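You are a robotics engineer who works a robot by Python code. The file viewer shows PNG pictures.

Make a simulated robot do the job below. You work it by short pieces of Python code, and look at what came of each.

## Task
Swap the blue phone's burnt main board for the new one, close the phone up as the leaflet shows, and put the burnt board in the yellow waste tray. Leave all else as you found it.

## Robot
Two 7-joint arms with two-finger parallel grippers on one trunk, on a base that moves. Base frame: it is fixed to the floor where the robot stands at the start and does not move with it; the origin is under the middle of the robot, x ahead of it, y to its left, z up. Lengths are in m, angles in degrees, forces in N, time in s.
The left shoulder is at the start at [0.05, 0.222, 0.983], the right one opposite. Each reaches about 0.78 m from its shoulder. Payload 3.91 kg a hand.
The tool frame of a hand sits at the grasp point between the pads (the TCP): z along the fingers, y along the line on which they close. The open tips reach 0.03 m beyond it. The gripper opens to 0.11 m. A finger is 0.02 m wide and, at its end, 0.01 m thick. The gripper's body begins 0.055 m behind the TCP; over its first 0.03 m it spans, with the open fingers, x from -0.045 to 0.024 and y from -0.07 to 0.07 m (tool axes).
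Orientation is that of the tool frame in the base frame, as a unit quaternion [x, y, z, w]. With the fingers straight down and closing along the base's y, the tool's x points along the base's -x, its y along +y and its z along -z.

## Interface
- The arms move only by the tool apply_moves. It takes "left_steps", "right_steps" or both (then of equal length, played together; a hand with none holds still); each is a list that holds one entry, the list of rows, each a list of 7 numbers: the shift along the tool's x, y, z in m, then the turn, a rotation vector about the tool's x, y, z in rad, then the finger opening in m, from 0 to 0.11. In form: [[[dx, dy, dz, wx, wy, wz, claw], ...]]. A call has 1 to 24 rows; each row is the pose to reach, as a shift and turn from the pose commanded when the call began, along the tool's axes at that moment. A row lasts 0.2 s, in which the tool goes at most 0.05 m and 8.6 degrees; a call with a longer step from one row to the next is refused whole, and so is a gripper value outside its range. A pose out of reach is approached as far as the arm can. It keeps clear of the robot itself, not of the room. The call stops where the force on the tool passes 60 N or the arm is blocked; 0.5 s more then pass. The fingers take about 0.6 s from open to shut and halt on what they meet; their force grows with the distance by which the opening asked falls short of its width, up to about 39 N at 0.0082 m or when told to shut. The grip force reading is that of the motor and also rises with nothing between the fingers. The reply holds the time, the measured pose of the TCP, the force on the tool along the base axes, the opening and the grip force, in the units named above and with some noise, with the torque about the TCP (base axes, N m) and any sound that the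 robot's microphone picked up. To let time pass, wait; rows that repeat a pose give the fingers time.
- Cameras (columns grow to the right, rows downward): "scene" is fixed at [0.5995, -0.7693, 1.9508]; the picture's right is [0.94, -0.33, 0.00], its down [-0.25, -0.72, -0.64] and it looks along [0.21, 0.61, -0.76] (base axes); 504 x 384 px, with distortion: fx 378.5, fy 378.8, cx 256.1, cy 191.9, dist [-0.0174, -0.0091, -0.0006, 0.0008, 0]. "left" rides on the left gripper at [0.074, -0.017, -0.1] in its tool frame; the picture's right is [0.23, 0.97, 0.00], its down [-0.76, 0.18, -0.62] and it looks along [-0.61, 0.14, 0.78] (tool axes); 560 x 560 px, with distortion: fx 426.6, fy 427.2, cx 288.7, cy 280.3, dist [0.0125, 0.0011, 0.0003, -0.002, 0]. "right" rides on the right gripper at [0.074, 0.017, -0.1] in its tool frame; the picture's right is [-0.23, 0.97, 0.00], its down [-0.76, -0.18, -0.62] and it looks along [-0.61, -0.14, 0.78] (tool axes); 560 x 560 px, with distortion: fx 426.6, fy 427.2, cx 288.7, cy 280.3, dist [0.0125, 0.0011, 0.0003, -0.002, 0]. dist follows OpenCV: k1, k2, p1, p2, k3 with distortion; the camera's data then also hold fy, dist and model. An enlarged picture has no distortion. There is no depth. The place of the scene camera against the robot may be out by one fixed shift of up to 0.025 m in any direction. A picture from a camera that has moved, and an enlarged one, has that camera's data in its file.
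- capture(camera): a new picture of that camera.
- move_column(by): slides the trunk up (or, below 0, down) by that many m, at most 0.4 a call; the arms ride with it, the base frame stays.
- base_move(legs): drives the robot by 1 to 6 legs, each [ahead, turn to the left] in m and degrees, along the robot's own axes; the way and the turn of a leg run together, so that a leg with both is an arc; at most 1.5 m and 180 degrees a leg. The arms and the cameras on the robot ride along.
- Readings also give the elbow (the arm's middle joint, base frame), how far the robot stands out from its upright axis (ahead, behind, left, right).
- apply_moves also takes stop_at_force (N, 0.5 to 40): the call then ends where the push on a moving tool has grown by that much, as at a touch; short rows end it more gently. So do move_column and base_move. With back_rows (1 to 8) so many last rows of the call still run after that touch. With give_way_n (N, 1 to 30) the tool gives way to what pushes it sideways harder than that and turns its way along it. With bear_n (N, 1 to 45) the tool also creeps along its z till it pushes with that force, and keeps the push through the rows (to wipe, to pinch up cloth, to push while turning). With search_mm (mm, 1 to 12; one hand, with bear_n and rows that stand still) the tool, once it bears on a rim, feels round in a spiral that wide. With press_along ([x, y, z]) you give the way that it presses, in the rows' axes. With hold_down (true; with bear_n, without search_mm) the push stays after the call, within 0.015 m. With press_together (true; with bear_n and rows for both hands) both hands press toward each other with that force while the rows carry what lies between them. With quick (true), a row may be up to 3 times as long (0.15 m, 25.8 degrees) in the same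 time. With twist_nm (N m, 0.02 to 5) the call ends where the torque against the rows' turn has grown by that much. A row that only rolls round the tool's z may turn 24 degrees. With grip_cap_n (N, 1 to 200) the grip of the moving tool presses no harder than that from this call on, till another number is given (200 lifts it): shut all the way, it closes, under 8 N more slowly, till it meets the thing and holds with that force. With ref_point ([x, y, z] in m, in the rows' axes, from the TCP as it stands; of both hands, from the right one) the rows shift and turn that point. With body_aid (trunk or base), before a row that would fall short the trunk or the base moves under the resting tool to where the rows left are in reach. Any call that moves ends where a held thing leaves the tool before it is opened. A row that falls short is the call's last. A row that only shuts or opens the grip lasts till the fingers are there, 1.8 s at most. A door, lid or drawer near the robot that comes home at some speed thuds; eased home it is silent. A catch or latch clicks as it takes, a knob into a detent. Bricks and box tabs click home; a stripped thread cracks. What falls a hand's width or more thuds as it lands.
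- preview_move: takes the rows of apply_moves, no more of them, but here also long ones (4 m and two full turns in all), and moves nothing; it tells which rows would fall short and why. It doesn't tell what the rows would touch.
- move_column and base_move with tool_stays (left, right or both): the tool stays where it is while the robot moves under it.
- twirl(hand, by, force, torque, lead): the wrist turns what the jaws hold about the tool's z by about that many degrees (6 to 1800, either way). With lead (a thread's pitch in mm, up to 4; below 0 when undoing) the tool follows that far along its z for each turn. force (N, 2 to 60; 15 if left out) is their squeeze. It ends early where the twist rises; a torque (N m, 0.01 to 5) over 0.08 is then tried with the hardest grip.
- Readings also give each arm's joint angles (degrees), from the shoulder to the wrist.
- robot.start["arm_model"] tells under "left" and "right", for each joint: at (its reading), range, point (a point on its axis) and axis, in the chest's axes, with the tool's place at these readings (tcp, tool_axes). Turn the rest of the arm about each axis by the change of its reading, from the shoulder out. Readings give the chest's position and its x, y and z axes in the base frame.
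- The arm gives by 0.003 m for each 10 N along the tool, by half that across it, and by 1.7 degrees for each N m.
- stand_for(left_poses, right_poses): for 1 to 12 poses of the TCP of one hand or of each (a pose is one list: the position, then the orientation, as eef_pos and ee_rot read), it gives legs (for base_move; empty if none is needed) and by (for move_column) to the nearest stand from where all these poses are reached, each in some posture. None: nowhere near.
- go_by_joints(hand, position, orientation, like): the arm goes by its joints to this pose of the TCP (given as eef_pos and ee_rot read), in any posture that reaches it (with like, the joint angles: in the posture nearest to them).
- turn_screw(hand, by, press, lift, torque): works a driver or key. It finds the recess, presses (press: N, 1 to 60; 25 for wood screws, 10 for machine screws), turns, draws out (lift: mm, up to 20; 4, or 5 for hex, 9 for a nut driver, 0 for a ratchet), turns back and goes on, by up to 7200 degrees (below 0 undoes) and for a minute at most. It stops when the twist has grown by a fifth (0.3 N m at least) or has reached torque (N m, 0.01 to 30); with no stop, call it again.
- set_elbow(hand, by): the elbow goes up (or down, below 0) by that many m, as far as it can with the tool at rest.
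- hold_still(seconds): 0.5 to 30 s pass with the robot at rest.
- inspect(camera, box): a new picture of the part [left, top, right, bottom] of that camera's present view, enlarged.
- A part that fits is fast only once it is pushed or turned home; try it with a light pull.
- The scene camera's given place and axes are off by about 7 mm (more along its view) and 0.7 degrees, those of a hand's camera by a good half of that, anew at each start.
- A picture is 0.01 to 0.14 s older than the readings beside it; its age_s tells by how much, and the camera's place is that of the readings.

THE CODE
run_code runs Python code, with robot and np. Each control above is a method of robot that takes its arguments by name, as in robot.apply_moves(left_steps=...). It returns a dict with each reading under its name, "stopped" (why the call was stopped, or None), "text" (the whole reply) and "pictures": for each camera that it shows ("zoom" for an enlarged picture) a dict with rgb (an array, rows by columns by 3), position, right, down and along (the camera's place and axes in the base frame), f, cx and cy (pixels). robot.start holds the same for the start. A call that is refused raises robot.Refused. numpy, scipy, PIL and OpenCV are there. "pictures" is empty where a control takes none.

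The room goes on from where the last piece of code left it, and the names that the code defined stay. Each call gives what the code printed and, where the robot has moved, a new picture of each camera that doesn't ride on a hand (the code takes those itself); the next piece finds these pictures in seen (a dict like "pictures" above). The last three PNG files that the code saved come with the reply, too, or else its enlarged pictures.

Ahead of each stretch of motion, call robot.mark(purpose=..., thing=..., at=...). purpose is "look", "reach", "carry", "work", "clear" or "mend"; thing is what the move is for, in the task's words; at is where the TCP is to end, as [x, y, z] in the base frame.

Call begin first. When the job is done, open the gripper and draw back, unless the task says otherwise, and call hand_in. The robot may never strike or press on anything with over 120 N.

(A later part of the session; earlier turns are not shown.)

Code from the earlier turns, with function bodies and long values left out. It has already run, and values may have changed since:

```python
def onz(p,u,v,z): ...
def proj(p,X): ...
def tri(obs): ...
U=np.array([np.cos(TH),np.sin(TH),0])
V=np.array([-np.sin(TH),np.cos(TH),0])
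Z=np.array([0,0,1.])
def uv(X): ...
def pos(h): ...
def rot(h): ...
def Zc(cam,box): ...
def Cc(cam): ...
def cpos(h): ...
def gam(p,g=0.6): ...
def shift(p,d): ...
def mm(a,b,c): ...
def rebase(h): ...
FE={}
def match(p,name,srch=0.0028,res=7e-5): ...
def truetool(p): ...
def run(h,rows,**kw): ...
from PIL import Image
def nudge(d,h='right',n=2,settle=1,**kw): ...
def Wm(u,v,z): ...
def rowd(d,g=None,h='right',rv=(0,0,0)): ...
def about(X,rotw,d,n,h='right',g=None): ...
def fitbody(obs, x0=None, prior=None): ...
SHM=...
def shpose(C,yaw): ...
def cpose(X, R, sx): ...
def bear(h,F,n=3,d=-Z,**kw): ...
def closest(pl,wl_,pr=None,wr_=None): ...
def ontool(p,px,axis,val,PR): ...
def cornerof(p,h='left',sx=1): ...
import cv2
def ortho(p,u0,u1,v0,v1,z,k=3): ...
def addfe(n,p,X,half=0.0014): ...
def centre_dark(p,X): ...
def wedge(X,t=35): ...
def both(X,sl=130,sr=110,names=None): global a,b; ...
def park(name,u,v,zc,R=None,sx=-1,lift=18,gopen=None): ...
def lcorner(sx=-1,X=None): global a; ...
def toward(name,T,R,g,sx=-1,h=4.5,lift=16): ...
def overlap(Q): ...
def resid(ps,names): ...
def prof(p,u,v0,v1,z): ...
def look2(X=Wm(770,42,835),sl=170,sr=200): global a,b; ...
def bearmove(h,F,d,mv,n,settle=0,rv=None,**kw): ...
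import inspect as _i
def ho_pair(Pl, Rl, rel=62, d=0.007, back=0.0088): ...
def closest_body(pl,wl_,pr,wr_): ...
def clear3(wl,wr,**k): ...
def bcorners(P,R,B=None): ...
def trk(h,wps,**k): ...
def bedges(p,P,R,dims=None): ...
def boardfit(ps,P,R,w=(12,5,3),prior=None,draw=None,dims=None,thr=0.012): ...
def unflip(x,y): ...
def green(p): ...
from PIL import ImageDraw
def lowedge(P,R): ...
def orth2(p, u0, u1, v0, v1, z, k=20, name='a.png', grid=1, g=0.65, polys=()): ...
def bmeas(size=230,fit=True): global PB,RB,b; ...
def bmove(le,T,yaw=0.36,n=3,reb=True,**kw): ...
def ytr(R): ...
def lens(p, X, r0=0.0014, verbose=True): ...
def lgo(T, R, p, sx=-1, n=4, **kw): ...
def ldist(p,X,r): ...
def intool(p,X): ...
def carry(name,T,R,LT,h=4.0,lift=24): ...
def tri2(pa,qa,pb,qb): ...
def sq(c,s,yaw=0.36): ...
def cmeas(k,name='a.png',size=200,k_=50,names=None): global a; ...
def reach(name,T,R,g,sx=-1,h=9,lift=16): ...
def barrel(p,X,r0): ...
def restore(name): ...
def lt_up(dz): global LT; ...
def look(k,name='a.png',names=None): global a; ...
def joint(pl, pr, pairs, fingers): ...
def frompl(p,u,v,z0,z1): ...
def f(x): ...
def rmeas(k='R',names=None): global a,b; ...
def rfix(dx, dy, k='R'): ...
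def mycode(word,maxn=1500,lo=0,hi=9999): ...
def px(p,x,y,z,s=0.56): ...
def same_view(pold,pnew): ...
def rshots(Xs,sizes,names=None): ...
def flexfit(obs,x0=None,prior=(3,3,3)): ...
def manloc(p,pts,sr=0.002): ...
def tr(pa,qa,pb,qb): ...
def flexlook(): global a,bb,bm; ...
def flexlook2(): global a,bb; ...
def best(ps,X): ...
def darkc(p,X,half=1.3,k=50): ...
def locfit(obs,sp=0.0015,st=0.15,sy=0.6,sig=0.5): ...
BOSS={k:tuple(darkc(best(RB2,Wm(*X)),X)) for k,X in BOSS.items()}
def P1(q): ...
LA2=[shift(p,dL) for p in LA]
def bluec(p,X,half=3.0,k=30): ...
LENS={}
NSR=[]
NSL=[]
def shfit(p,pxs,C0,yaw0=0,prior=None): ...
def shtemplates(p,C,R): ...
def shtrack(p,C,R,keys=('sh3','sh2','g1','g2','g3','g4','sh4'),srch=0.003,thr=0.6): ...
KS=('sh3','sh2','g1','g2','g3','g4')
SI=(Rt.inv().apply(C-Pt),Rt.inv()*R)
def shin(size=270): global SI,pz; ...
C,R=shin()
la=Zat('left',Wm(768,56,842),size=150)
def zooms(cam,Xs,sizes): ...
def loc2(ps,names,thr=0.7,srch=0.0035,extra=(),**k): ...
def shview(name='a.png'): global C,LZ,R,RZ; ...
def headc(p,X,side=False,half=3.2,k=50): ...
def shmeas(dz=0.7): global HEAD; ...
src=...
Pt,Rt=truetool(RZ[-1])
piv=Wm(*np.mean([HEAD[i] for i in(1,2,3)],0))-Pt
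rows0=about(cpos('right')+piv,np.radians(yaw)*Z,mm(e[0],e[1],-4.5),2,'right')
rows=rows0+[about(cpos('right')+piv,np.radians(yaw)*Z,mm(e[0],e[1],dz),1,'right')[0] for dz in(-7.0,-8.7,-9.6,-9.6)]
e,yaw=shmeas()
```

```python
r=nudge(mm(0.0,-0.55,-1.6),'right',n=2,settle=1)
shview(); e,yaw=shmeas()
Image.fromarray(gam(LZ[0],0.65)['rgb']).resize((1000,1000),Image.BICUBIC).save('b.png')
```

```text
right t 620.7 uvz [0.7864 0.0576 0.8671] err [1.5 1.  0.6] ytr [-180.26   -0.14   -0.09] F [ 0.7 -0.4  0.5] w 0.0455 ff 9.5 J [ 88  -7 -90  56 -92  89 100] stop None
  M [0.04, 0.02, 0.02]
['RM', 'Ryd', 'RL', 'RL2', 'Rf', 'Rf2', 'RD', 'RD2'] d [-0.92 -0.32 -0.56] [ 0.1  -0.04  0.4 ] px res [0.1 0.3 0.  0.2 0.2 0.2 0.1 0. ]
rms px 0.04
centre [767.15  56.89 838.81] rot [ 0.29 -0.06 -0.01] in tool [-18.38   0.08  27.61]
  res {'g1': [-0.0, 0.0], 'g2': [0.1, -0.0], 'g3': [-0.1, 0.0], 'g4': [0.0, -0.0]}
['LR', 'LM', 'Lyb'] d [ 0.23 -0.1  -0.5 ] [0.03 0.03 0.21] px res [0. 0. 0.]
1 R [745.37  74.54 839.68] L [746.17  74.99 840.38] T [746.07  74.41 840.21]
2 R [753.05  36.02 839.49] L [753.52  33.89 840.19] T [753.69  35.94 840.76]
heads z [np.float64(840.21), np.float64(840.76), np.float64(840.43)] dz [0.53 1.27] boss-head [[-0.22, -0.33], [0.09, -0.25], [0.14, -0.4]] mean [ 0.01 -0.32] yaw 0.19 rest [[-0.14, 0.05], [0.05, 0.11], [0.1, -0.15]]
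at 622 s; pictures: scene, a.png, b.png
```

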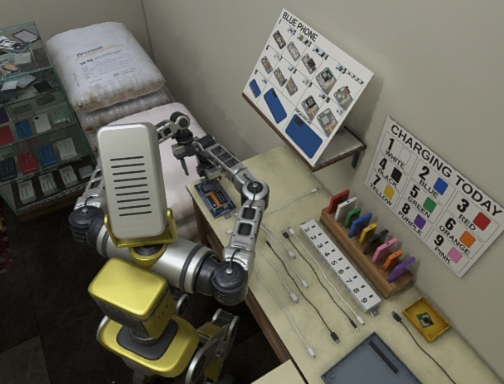

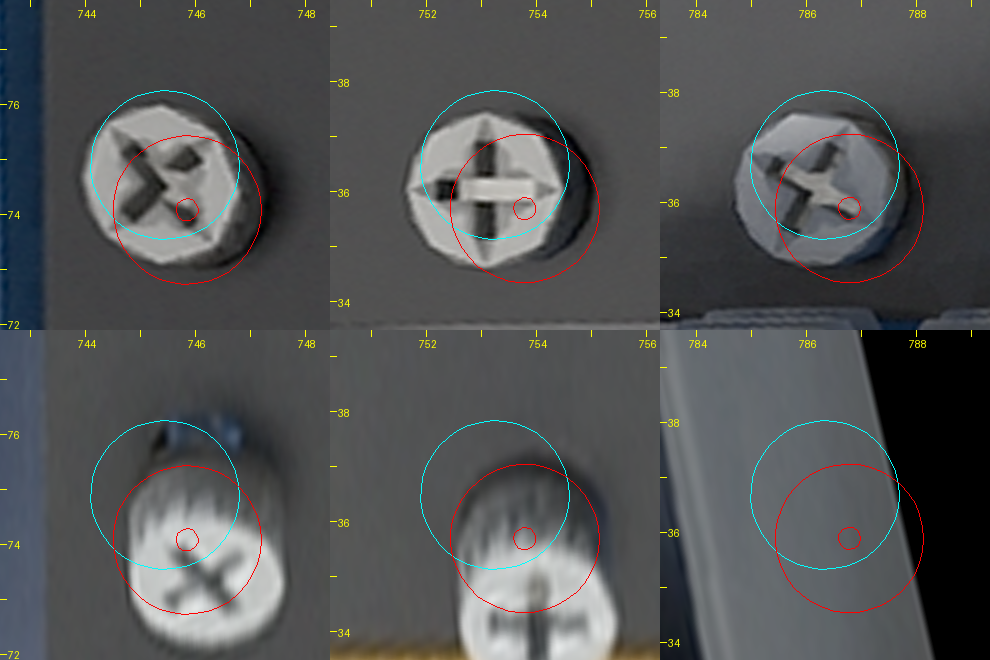

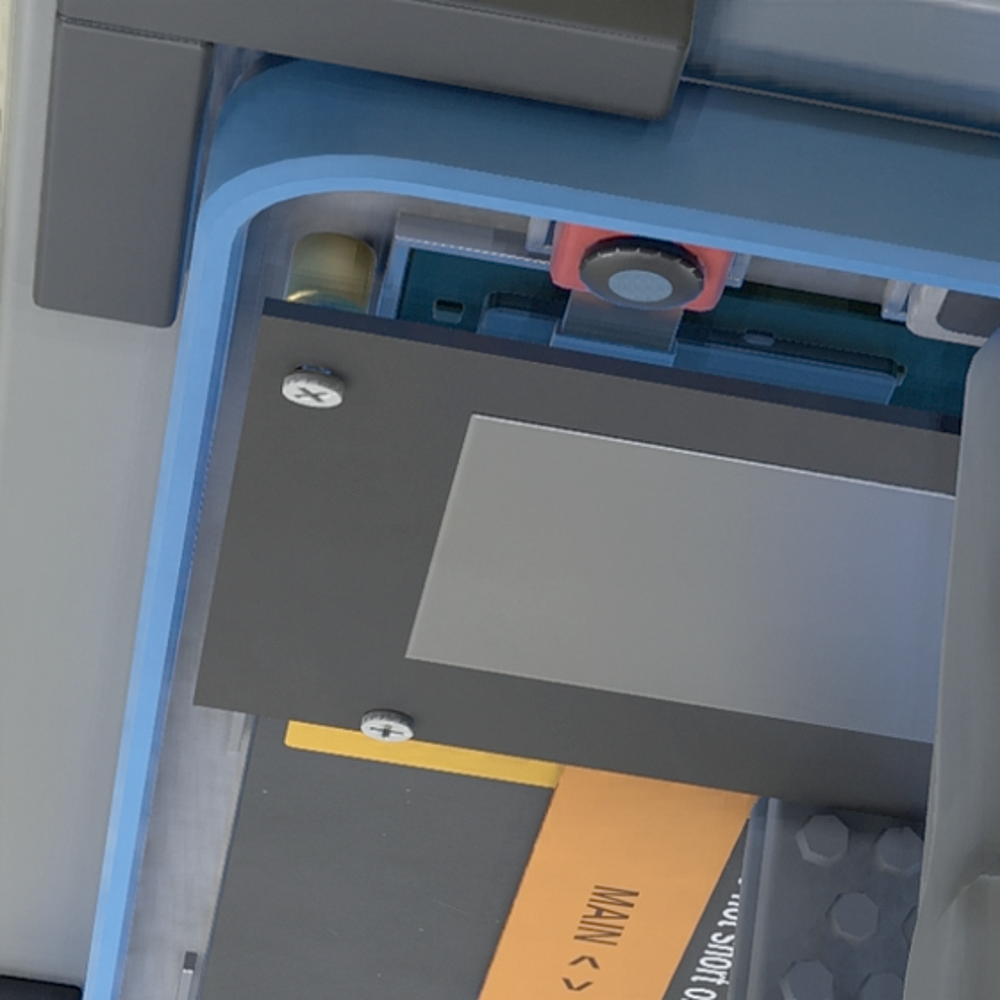

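```python
la2=loc2([la],NSL+['Lb1'])[0]
def vplane(p,u0,u1,z0,z1,v,k=50,g=0.6):
    us=u0+(np.arange(int((u1-u0)*k))+0.5)/k; zs=z1-(np.arange(int((z1-z0)*k))+0.5)/k; Uu,Zz=np.meshgrid(us,zs)
    X=np.outer(Uu.ravel(),U)/1000+v*V/1000+np.outer(Zz.ravel(),Z)/1000; q=proj(p,X).astype(np.float32).reshape(*Uu.shape,2)
    im=Image.fromarray(cv2.remap(gam(p,g)['rgb'],q[...,0],q[...,1],cv2.INTER_CUBIC)); dr=ImageDraw.Draw(im)
    for u in np.arange(np.ceil(u0),u1): dr.line([((u-u0)*k,0),((u-u0)*k,6)],fill='yellow'); dr.text(((u-u0)*k-8,8),'%g'%u,fill='yellow')
    for z in np.arange(np.ceil(z0),z1): dr.line([(0,(z1-z)*k),(6,(z1-z)*k)],fill='yellow'); dr.text((8,(z1-z)*k-5),'%g'%z,fill='yellow')
    return im
i1=vplane(la2,740,748,844,853,72.1); i2=vplane(LZ[0],742,750,833,842,74.3); i3=vplane(LZ[0],750,758,833,842,36.0)
o=Image.new('RGB',(1200,450)); o.paste(i1,(0,0)); o.paste(i2,(400,0)); o.paste(i3,(800,0)); o.save('a.png')
```

```text
['LR', 'Lb1'] d [ 0.32  0.06 -0.52] [ 0.03 -0.01  0.18] px res [0. 0.]
at 622 s; pictures: a.png
```

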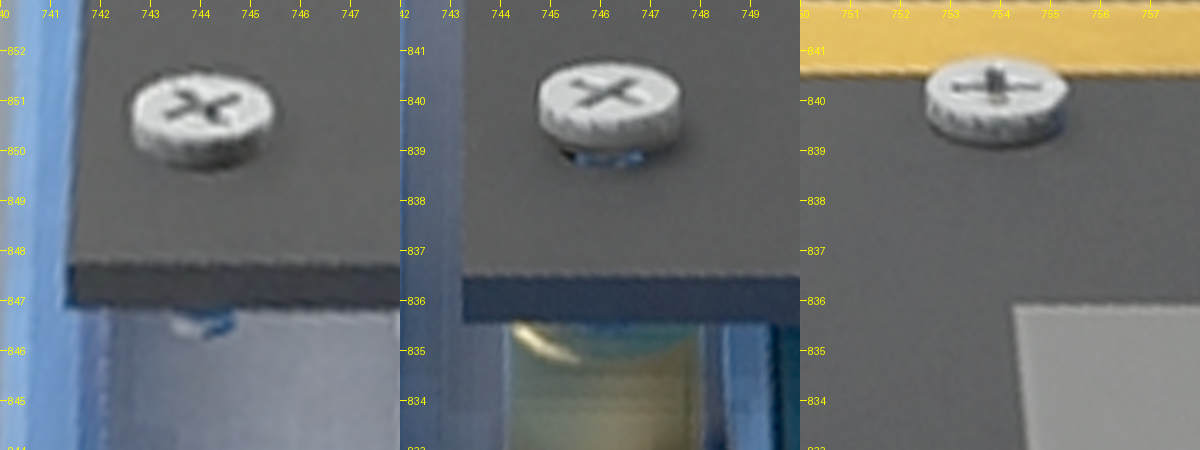

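```python
r=nudge(mm(0.0,-0.35,0.55),'right',n=1,settle=1)
def sideview(name='b.png'):
    i2=vplane(LZ[0],742,750,833,842,HEAD[1][1]); i3=vplane(LZ[0],750,758,833,842,HEAD[2][1])
    o=Image.new('RGB',(800,450)); o.paste(i2,(0,0)); o.paste(i3,(400,0)); o.save(name)
shview(); e,yaw=shmeas(); sideview()
```

```text
right t 622.7 uvz [0.7863 0.0576 0.8671] err [1.4 1.4 0. ] ytr [-180.26   -0.15   -0.1 ] F [ 0.1 -1.2  0.6] w 0.0455 ff 9.6 J [ 88  -7 -90  56 -92  89 100] stop None
  M [-0.02, -0.02, -0.01]
['RM', 'Ryd', 'RL', 'RL2', 'Rf', 'Rf2', 'RD', 'RD2'] d [-0.8  -0.34 -0.54] [ 0.1  -0.05  0.4 ] px res [0.1 0.3 0.  0.2 0.3 0.2 0.1 0. ]
rms px 0.05
centre [767.2   56.9  838.85] rot [ 0.29 -0.08 -0.01] in tool [-18.36   0.08  27.59]
  res {'g1': [-0.0, 0.0], 'g2': [0.1, -0.0], 'g3': [-0.1, 0.0], 'g4': [0.0, -0.0]}
['LR', 'LM', 'Lyb'] d [ 0.2  -0.09 -0.49] [0.03 0.02 0.21] px res [0. 0. 0.]
1 R [745.54  74.55 839.71] L [746.18  75.1  840.41] T [746.11  74.44 840.17]
2 R [753.09  36.04 839.53] L [753.55  33.98 840.23] T [753.72  35.96 840.77]
heads z [np.float64(840.17), np.float64(840.77), np.float64(840.43)] dz [0.46 1.24] boss-head [[-0.27, -0.36], [0.06, -0.26], [0.13, -0.41]] mean [-0.02 -0.34] yaw 0.22 rest [[-0.15, 0.05], [0.04, 0.11], [0.11, -0.16]]
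at 623 s; pictures: scene, a.png, b.png
```

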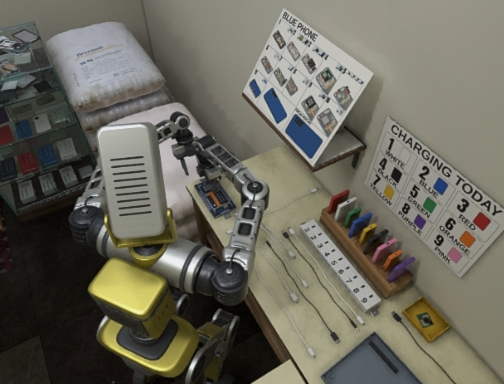

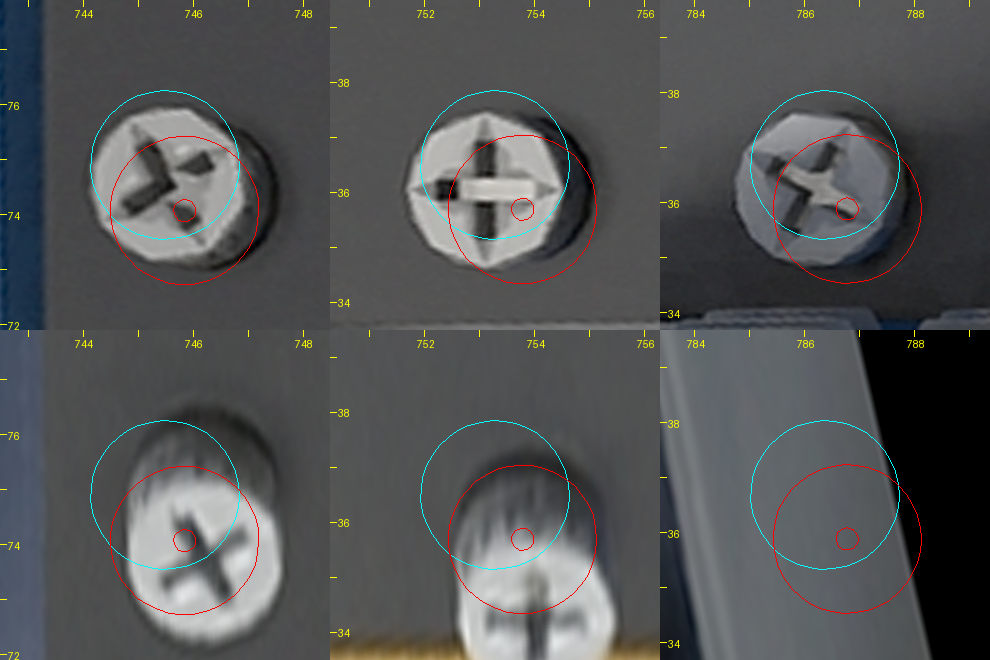

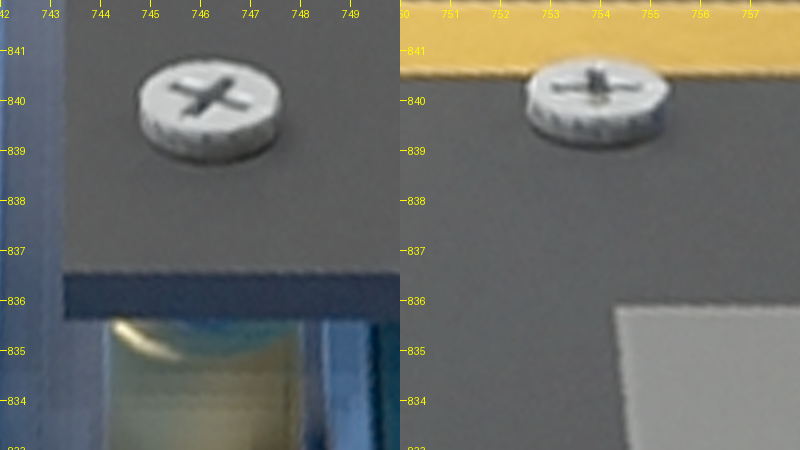

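```python
def headc(p,X,side=False,half=3.2,k=50):
    x=np.array(X,float)
    for it in range(3):
        im=np.array(orth2(p,x[0]-half,x[0]+half,x[1]-half,x[1]+half,x[2],k=k,name=None,g=0.7,grid=1000)).astype(float); im=cv2.GaussianBlur(im.min(2),(0,0),2)
        yy,xx=np.indices(im.shape); n=(im.shape[0]-1)/2; rr=np.hypot(xx-n,yy-n)/k
        hi=np.percentile(im[rr<1.5],85); lo=np.percentile(im[(rr>1.9)&(rr<2.4)],50); m=(im>lo+0.45*(hi-lo))&(rr<(1.95 if it==0 else 1.7) if not side else np.abs(xx-n)/k<1.9)
        m=cv2.morphologyEx(m.astype(np.uint8),cv2.MORPH_CLOSE,cv2.getStructuringElement(cv2.MORPH_ELLIPSE,(31,31))); nl,lab,st,cen=cv2.connectedComponentsWithStats(m)
        if nl<2: return x
        j=1+np.argmax([(lab[rr<1.6]==j).sum() for j in range(1,nl)]); pts=np.argwhere(lab==j)[:,::-1].astype(np.int32); hull=cv2.convexHull(pts)
        if side: cx=(pts[:,0].min()+pts[:,0].max())/2; cy=pts[:,1].max()-1.38*k
        else: M=cv2.moments(hull); cx,cy=M['m10']/M['m00'],M['m01']/M['m00']
        x[0]+=(cx-n)/k; x[1]-=(cy-n)/k
    return x
r=nudge(mm(-0.15,-0.4,0.05),'right',n=1,settle=1)
shview(); e,yaw=shmeas(); sideview()
```

```text
right t 623.2 uvz [0.7863 0.0576 0.8671] err [1.6 1.8 0. ] ytr [-180.26   -0.14   -0.1 ] F [ 0.1 -0.4 -0.3] w 0.0455 ff 8.8 J [ 88  -7 -90  56 -92  89 100] stop None
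  M [0.0, 0.01, -0.01]
['RM', 'Ryd', 'RL', 'RL2', 'Rf', 'Rf2', 'RD', 'RD2'] d [-0.8  -0.34 -0.55] [ 0.1  -0.05  0.4 ] px res [0.1 0.3 0.  0.2 0.3 0.2 0.1 0. ]
rms px 1.36
centre [768.28  56.53 840.26] rot [-0.32 -1.05  0.63] in tool [-17.28   0.45  26.18]
  res {'sh3': [-2.5, 1.2], 'g1': [-1.4, 0.6], 'g2': [1.3, -0.4], 'g3': [2.3, -0.8], 'g4': [0.4, -0.6]}
['LR', 'LM', 'Lyb'] d [ 0.21 -0.07 -0.49] [0.03 0.02 0.21] px res [0. 0. 0.]
1 R [746.32  74.31 840.56] L [746.96  68.68 841.26] T [747.47  73.53 842.95]
2 R [754.3   36.06 840.92] L [754.9   36.41 841.62] T [754.88  36.09 841.53]
heads z [np.float64(842.95), np.float64(841.53), np.float64(843.02)] dz [2.39 0.61] boss-head [[-1.62, 0.55], [-1.1, -0.4], [-1.43, -0.46]] mean [-1.39 -0.1 ] yaw -0.24 rest [[-0.34, 0.59], [0.34, -0.33], [0.0, -0.26]]
at 623 s; pictures: scene, a.png, b.png
```

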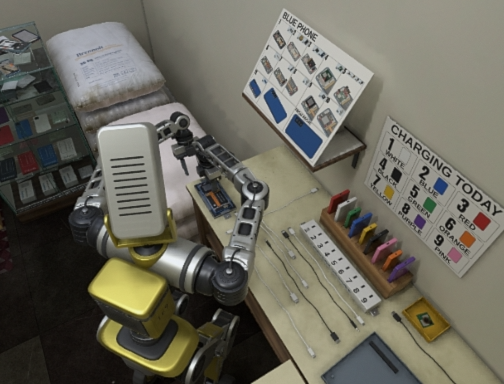

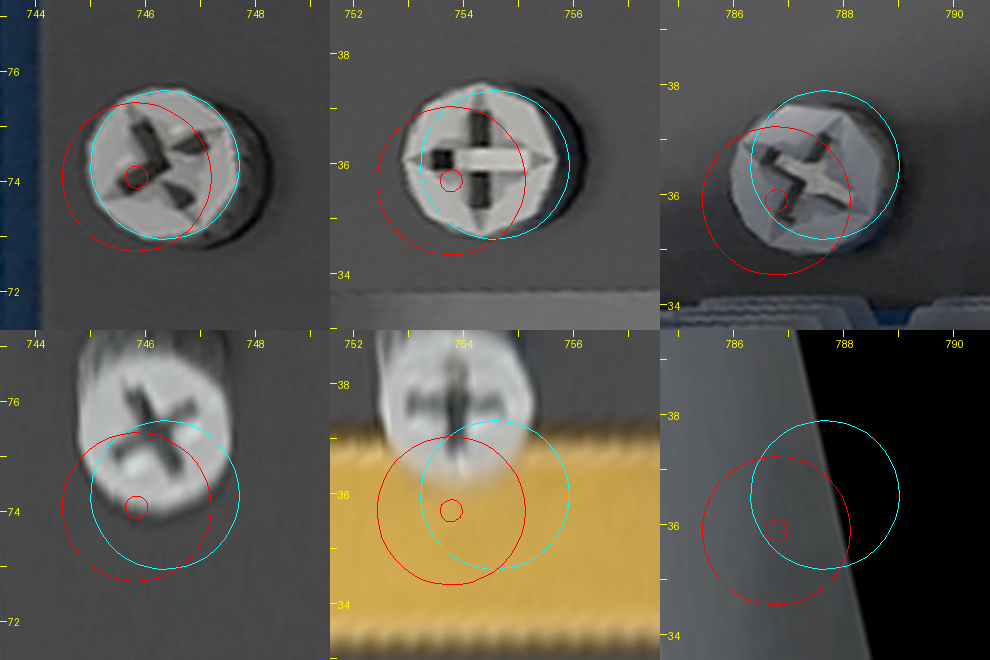

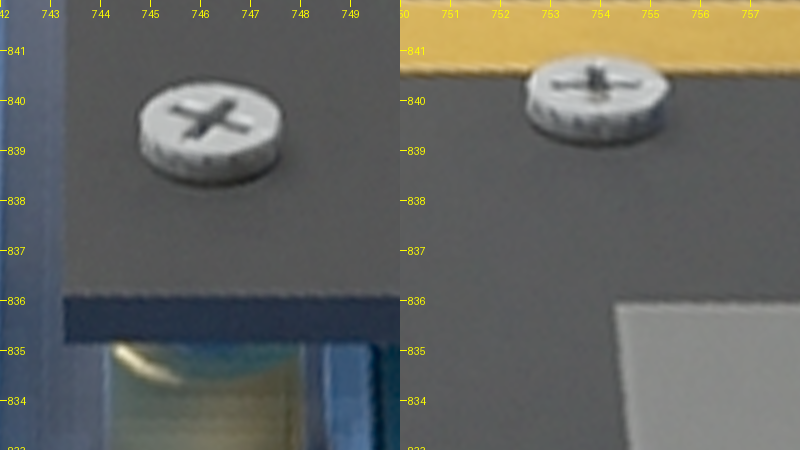

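```python
KS=('g1','g2','g3','g4')
r=nudge(mm(0.4,0.2,-1.3),'right',n=2,settle=1)
def shview2():
    global RZ,LZ,C,R
    Pt,Rt=pos('right'),rot('right'); C0=Pt+Rt.apply(SI[0]); R0_=Rt*SI[1]
    hs=[Wm(*BOSS[k][:2],839) for k in '123']
    RZ=loc2(zooms('right',[Wm(801,58,837),Wm(797,18,837),hs[0],hs[1],hs[2],Wm(767.5,56,838)],[130,130,94,94,94,270]),NSR)
    LZ=loc2(zooms('left',[Wm(756,60,838),Wm(790,60,838),Wm(768,40,837)],[94,94,170]),NSL)
    Pt,Rt=truetool(RZ[-1]); print('by hand',(uv(Pt+Rt.apply(SI[0]))*1000).round(2))
def heads(z=(839.4,839.4,839.4),vs=(74.08,35.69)):
    ims=[]
    for i in range(3):
        B_=BOSS[str(i+1)]; ims.append(orth2(RZ[2+i],B_[0]-4,B_[0]+4,B_[1]-4,B_[1]+4,z[i],k=50,name=None,g=0.7,polys=[([(B_[0]+r_*np.cos(t),B_[1]+r_*np.sin(t)) for t in np.linspace(0,6.28,40)],'red') for r_ in(0.2,1.38)]))
    ims+=[vplane(LZ[0],741.84,749.84,833.5,841.5,vs[0]),vplane(LZ[0],749.78,757.78,833.5,841.5,vs[1]),vplane(LZ[1],782.78,790.78,833.5,841.5,35.89)]
    o=Image.new('RGB',(1200,800))
    for i,im in enumerate(ims): o.paste(im,(400*(i%3),400*(i//3)))
    o.save('a.png')
shview2(); heads((838.9,838.7,838.7))
```

```text
right t 623.9 uvz [0.7863 0.0576 0.8668] err [1.2 1.6 1. ] ytr [-180.27   -0.13   -0.09] F [-0.6  0.8  1.9] w 0.0455 ff 8.6 J [ 88  -7 -90  56 -92  89 100] stop None
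  M [-0.07, 0.01, 0.03]
['RM', 'Ryd', 'RL', 'RL2', 'Rf', 'Rf2', 'RD', 'RD2'] d [-0.79 -0.27 -0.52] [ 0.07 -0.04  0.38] px res [0.1 0.4 0.1 0.2 0.2 0.2 0.1 0. ]
['LM', 'Lyb'] d [-0.07  0.13 -0.5 ] [-0.01  0.03  0.28] px res [0. 0.]
by hand [767.01  56.98 838.38]
at 624 s; pictures: scene, a.png
```

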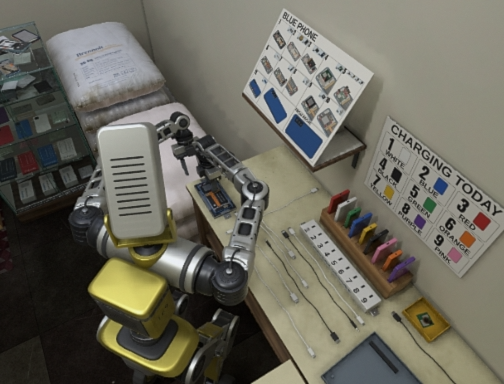

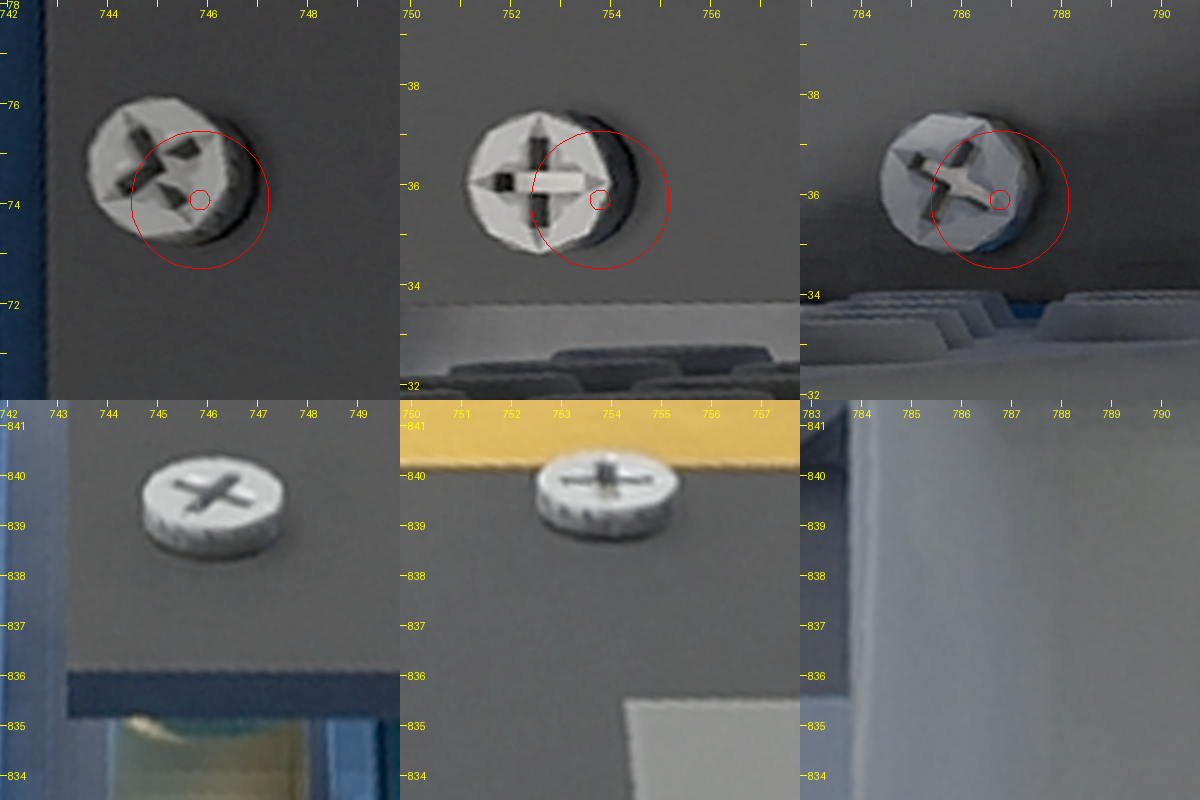

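```python
r=nudge(mm(0.0,-0.3,-0.8),'right',n=1,settle=2)
shview2(); heads((839.5,839.7,839.7))
```

```text
right t 624.6 uvz [0.7855 0.0579 0.8658] err [0.4 2.1 0.8] ytr [-180.18   -0.13   -0.1 ] F [0.3 0.5 2.1] w 0.0455 ff 9.3 J [ 88  -7 -90  56 -92  89 100] stop None
  > left_mean force: [0.25, 0.08, -0.01]
  > right_mean force: [0.06, 1.27, 2.83]
  M [-0.05, 0.01, 0.0]
['RM', 'Ryd', 'RL', 'RL2', 'Rf', 'Rf2', 'RD', 'RD2'] d [-0.03 -0.73 -0.95] [0.06 0.28 0.5 ] px res [1.1 1.5 0.5 1.1 0.6 0.5 1.2 0.9]
['LR', 'LM', 'Lyb'] d [-0.78 -0.82 -0.96] [ 0.07 -0.14  0.5 ] px res [0.1 0.2 0.2]
by hand [766.26  56.64 837.49]
at 625 s; pictures: scene, a.png
```

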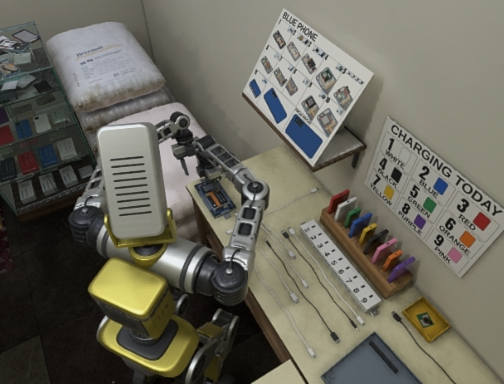

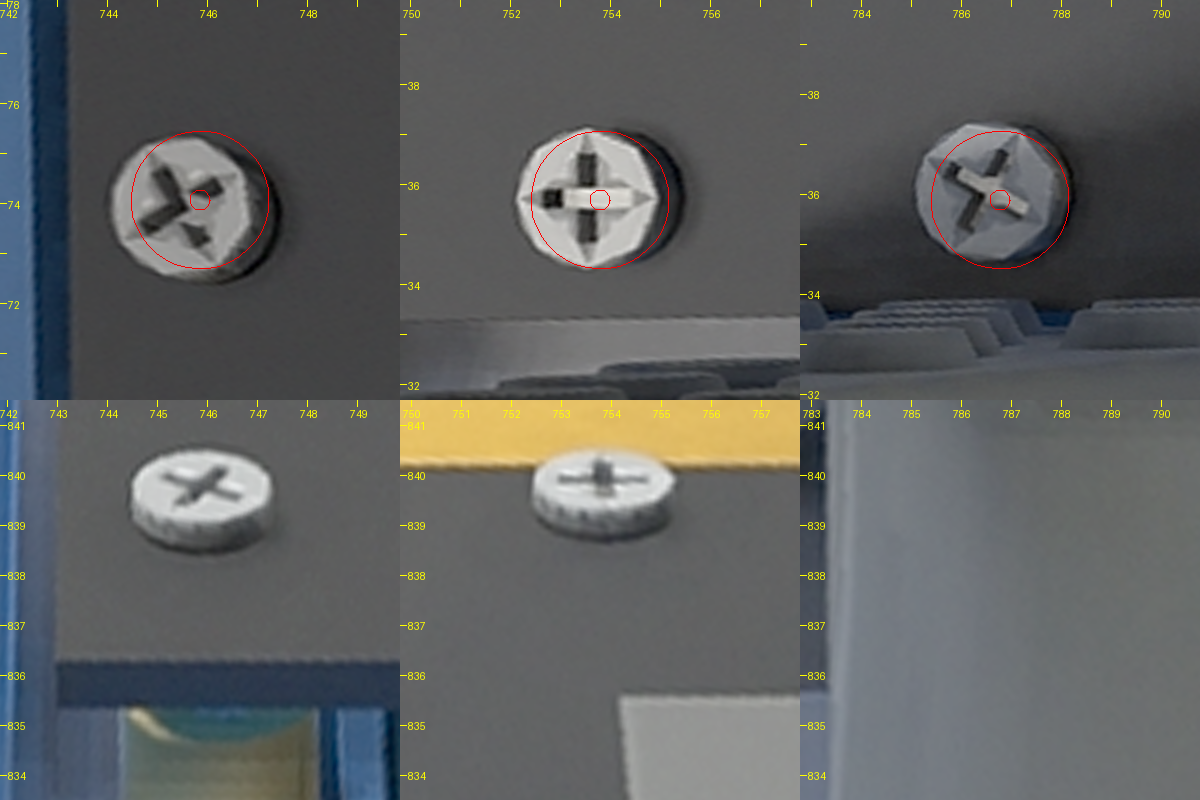

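```python
def lensloc(ps,keys='MWY',**k):
    obs=[]
    for n in keys:
        X=Wm(*LENS[n]); cand=[(p['f'],i) for i,p in enumerate(ps) if np.abs(proj(p,X)-280).max()<235]; p=ps[max(cand)[1]]
        x=bluec(p,LENS[n],half=2.9 if n=='M' else 2.4); obs.append((p,X,*proj(p,Wm(*x)))); print(n,(x-LENS[n]).round(2),end=' ')
    d=locfit(obs,**k); return [shift(p,d) for p in ps]
RZ=lensloc(RZ,sp=0.001,st=0.1,sy=0.3)
heads((839.7,839.9,839.9))
Image.fromarray(gam(LZ[0],0.6)['rgb']).resize((1000,1000),Image.BICUBIC).save('b.png')
Image.fromarray(gam(RZ[-1],0.6)['rgb']).resize((1000,1000),Image.BICUBIC).save('c.png')
```

```text
M [-0.03  0.05  0.  ] W [0.08 0.07 0.  ] Y [0.09 0.2  0.  ] d [ 0.28 -0.38  0.8 ] [-0.02 -0.   -0.18] px res [0.4 0.6 0.3]
at 625 s; pictures: a.png, b.png, c.png
```

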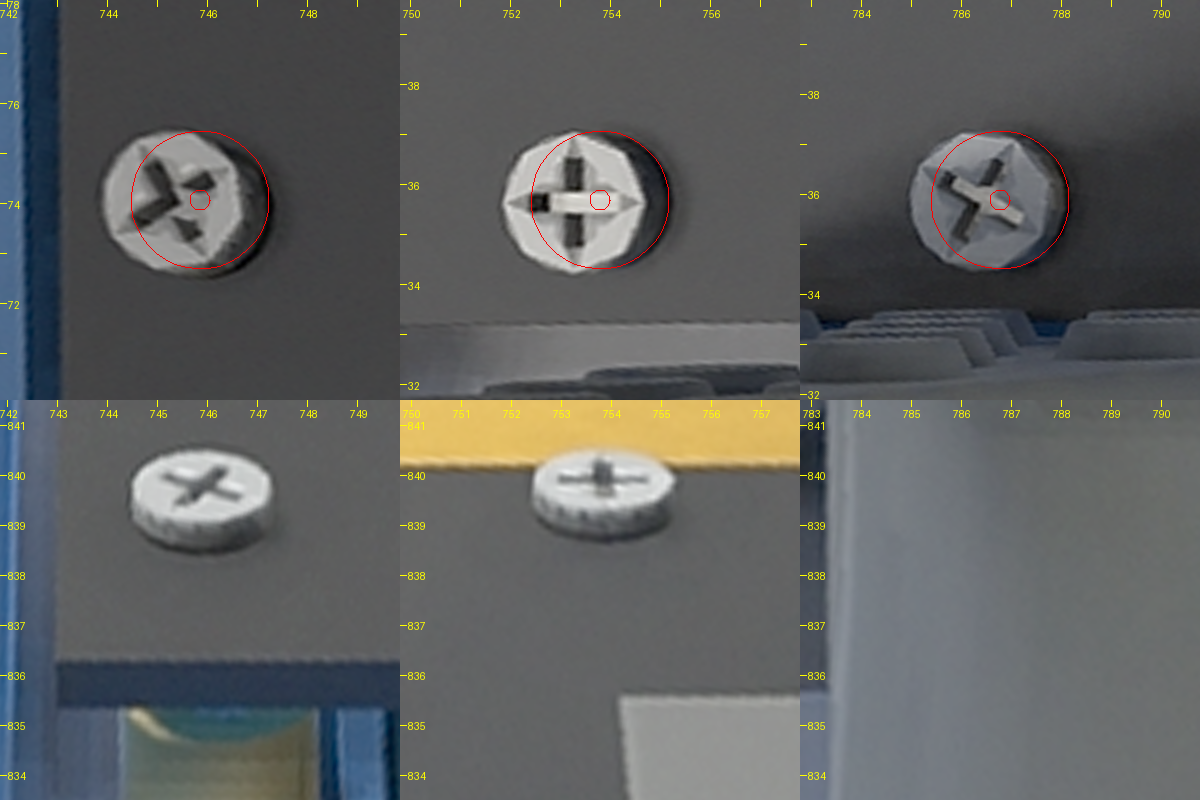

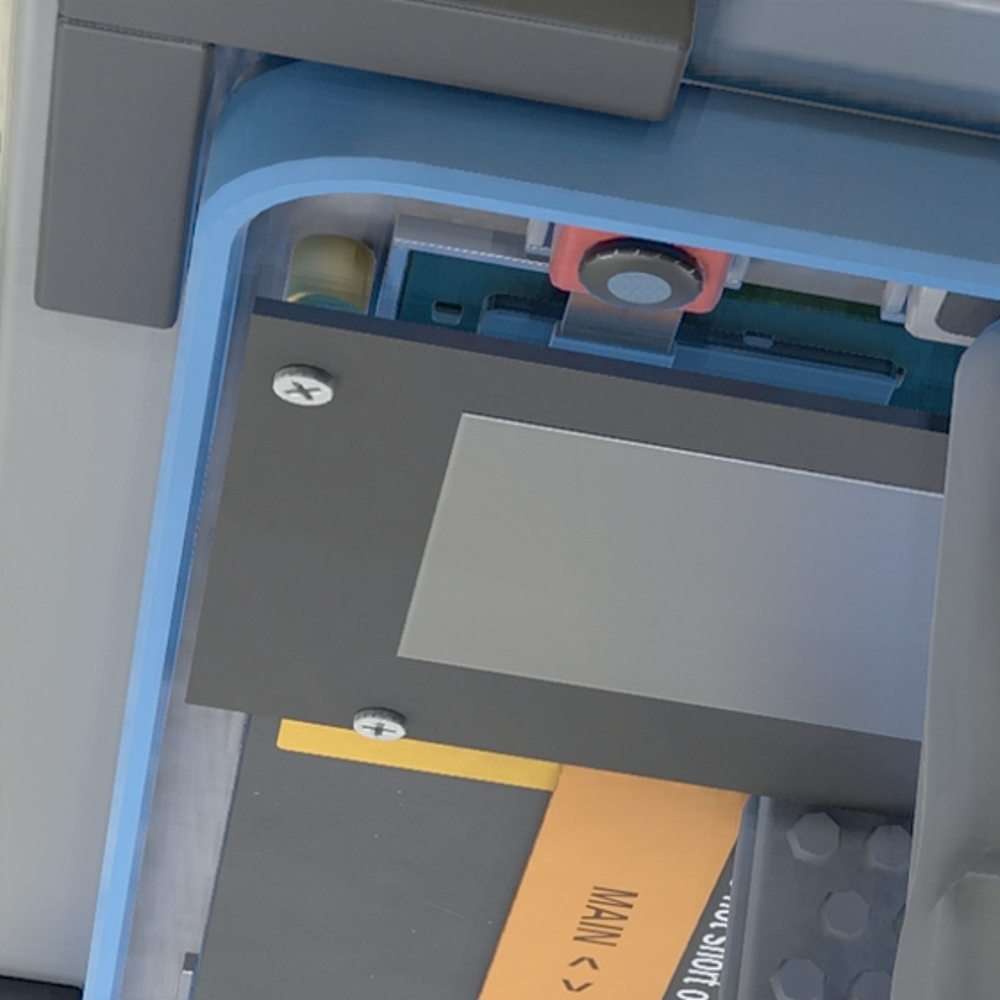

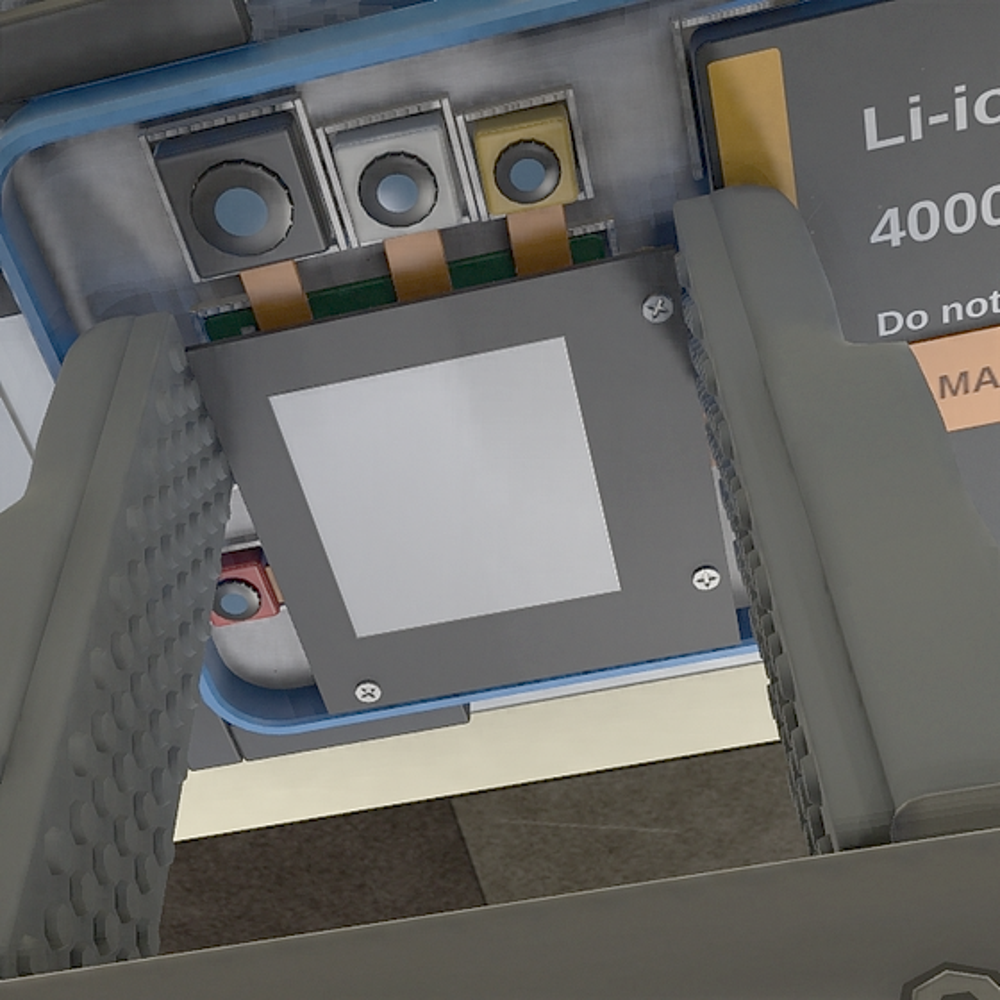

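```python
r=nudge(mm(1.0,0.2,0.35),'right',n=1,settle=2)
for n in('LW','LY','Lya','Lyb','Lyc','Lyd','LL','LL2','Lf','Lf2','LD','LD2'):
    if n in NSL: NSL.remove(n)
def shview3():
    global RZ,LZ
    hs=[Wm(*BOSS[k][:2],839) for k in '123']
    RZ=loc2(zooms('right',[Wm(801,58,837),Wm(797,18,837),hs[0],hs[1],hs[2],Wm(767.5,56,838),Wm(759.5,85,837)],[130,130,94,94,94,270,94]),NSR)
    RZ=lensloc(RZ,'MWYR',sp=0.001,st=0.1,sy=0.3)
    LZ=loc2(zooms('left',[Wm(756,60,838),Wm(790,60,838),Wm(768,40,837)],[94,94,170]),NSL)
shview3(); heads((839.8,839.9,839.9))
```

```text
right t 625.3 uvz [0.7852 0.057  0.8663] err [-0.9  1.1  1. ] ytr [-180.24   -0.11    0.05] F [-1.   0.9  2.9] w 0.0455 ff 9.4 J [ 88  -7 -90  56 -92  89 100] stop None
  > left_mean force: [0.15, -0.11, -0.31]
  > right_mean force: [-0.53, 0.25, 2.61]
  M [-0.06, 0.04, -0.02]
['RM', 'Ryd', 'RL', 'RL2', 'Rf', 'Rf2', 'RD', 'RD2'] d [ 0.68  0.91 -1.45] [-0.32  0.19  0.27] px res [0.6 0.8 0.4 0.9 0.5 0.4 0.8 0.4]
M [-0.14  0.06  0.  ] W [-0.13  0.09  0.  ] Y [-0.19  0.25  0.  ] R [ 0.09 -0.02  0.  ] d [ 0.48 -0.28  0.85] [ 0.03 -0.03  0.02] px res [0.3 0.6 0.5 0.2]
['LR'] d [ 0.25  0.3  -0.51] [0.02 0.   0.14] px res [0.]
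at 625 s; pictures: scene, a.png
```

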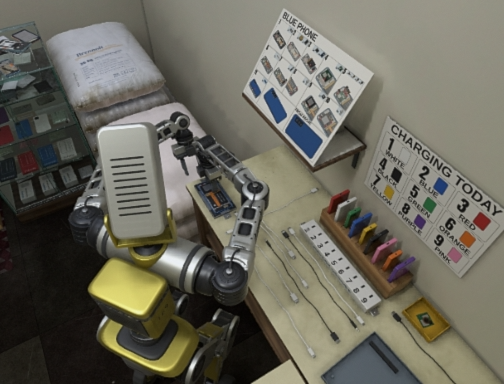

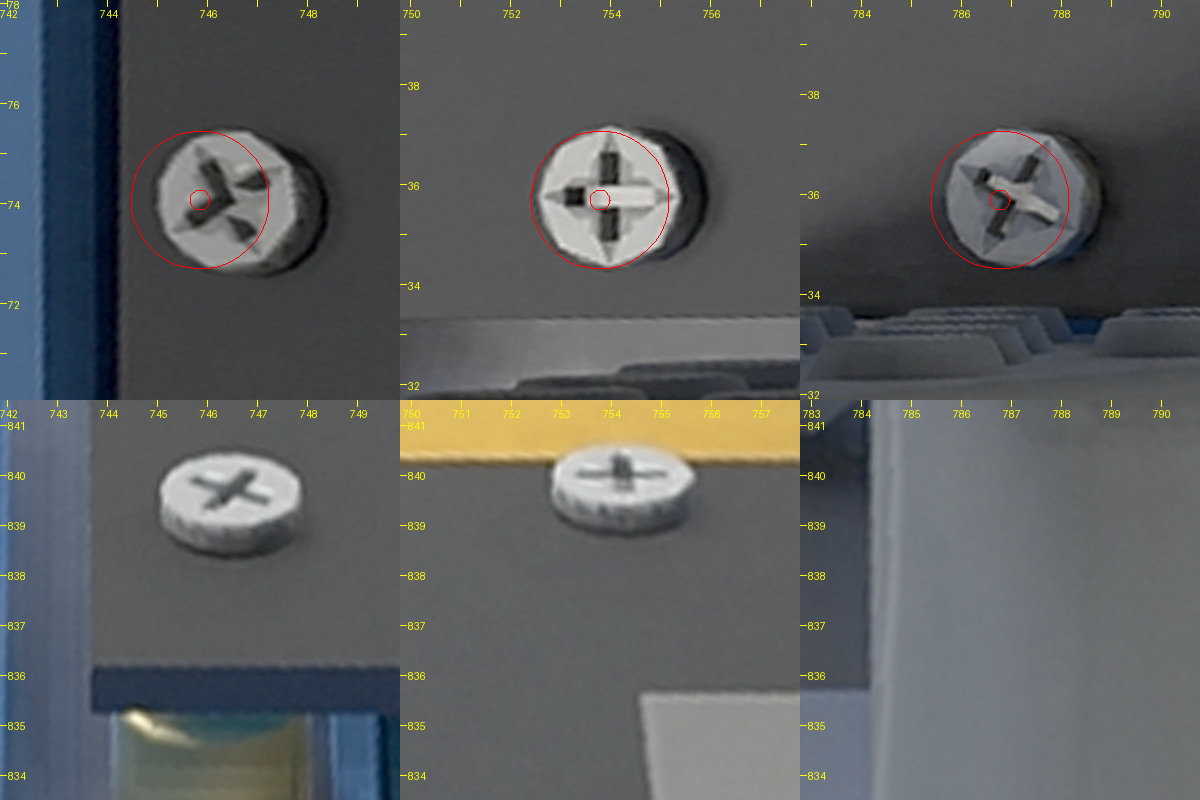

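```python
r=nudge(mm(-0.45,0.0,0.0),'right',n=1,settle=1)
shview3(); heads((839.7,839.9,839.9))
```

```text
right t 625.8 uvz [0.7852 0.057  0.8663] err [-0.4  1.1  1. ] ytr [-180.24   -0.12    0.06] F [-1.  -0.   2.8] w 0.0455 ff 9.4 J [ 88  -7 -90  56 -92  89 100] stop None
  M [-0.11, 0.03, -0.02]
['RM', 'Ryd', 'RL', 'RL2', 'Rf', 'Rf2', 'RD', 'RD2'] d [ 0.66  0.92 -1.44] [-0.32  0.19  0.27] px res [0.6 0.8 0.4 0.9 0.5 0.4 0.8 0.4]
M [-0.14  0.06  0.  ] W [-0.13  0.1   0.  ] Y [-0.19  0.25  0.  ] R [ 0.08 -0.02  0.  ] d [ 0.48 -0.29  0.83] [ 0.03 -0.03  0.02] px res [0.3 0.5 0.5 0.2]
['LR'] d [ 0.26  0.29 -0.5 ] [0.02 0.   0.15] px res [0.]
at 626 s; pictures: scene, a.png
```

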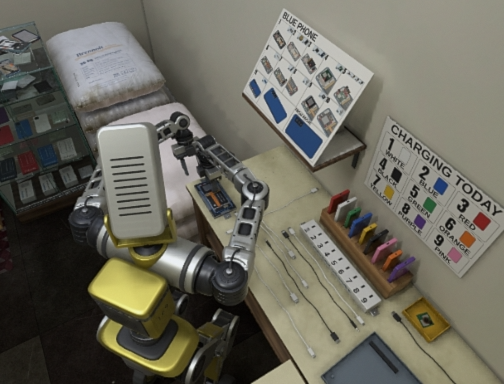

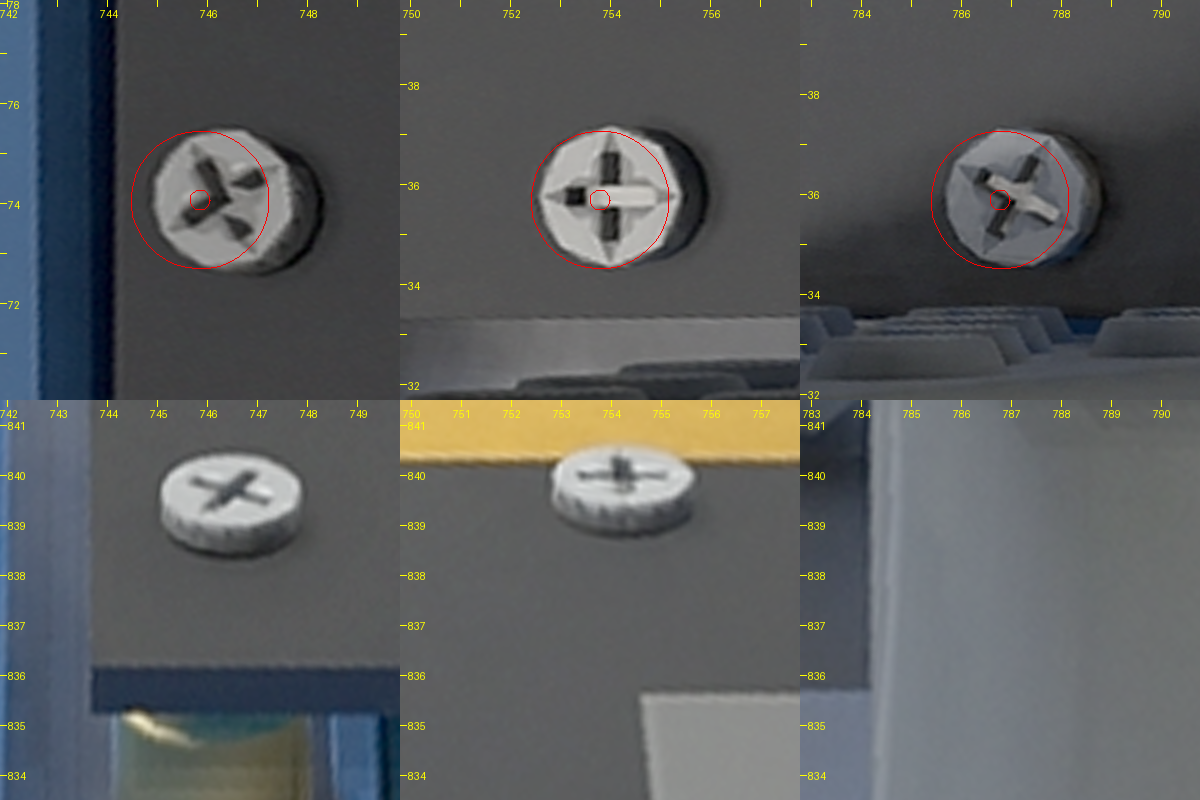

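```python
r=run('right',[rowd(np.zeros(3),g) for g in (0.0485,0.0485,0.0485)])
shview3(); heads((838.7,838.7,838.7))
Image.fromarray(gam(LZ[0],0.6)['rgb']).resize((1000,1000),Image.BICUBIC).save('b.png')
Image.fromarray(gam(RZ[-2],0.6)['rgb']).resize((1000,1000),Image.BICUBIC).save('c.png')
```

```text
right t 626.6 uvz [0.7854 0.0567 0.8662] err [-0.3  0.7  0.9] ytr [-180.18   -0.1     0.29] F [ 0.3 -0.4  3.7] w 0.0489 ff 0.1 J [ 88  -7 -90  56 -92  89 100] stop None
  > left_mean force: [0.07, -0.14, -0.09]
  > right_mean force: [-0.08, -1.76, 3.1]
  M [-0.1, -0.02, 0.0]
['RM', 'Ryd', 'RL', 'RL2', 'Rf', 'Rf2', 'RD', 'RD2'] d [ 0.54 -0.48 -0.06] [ 0.02 -0.06  0.14] px res [0.2 0.7 0.1 0.3 0.2 0.3 0.1 0.1]
M [-0.12 -0.01  0.  ] W [-0.1 -0.1  0. ] Y [-0.15 -0.06  0.  ] R [-0.18 -0.04  0.  ] d [ 0.06  0.03 -0.18] [ 0.02  0.01 -0.01] px res [0.4 0.4 0.3 0.1]
['LR'] d [ 0.28  0.24 -0.39] [ 0.02 -0.    0.15] px res [0.]
at 627 s; pictures: scene, a.png, b.png, c.png
```

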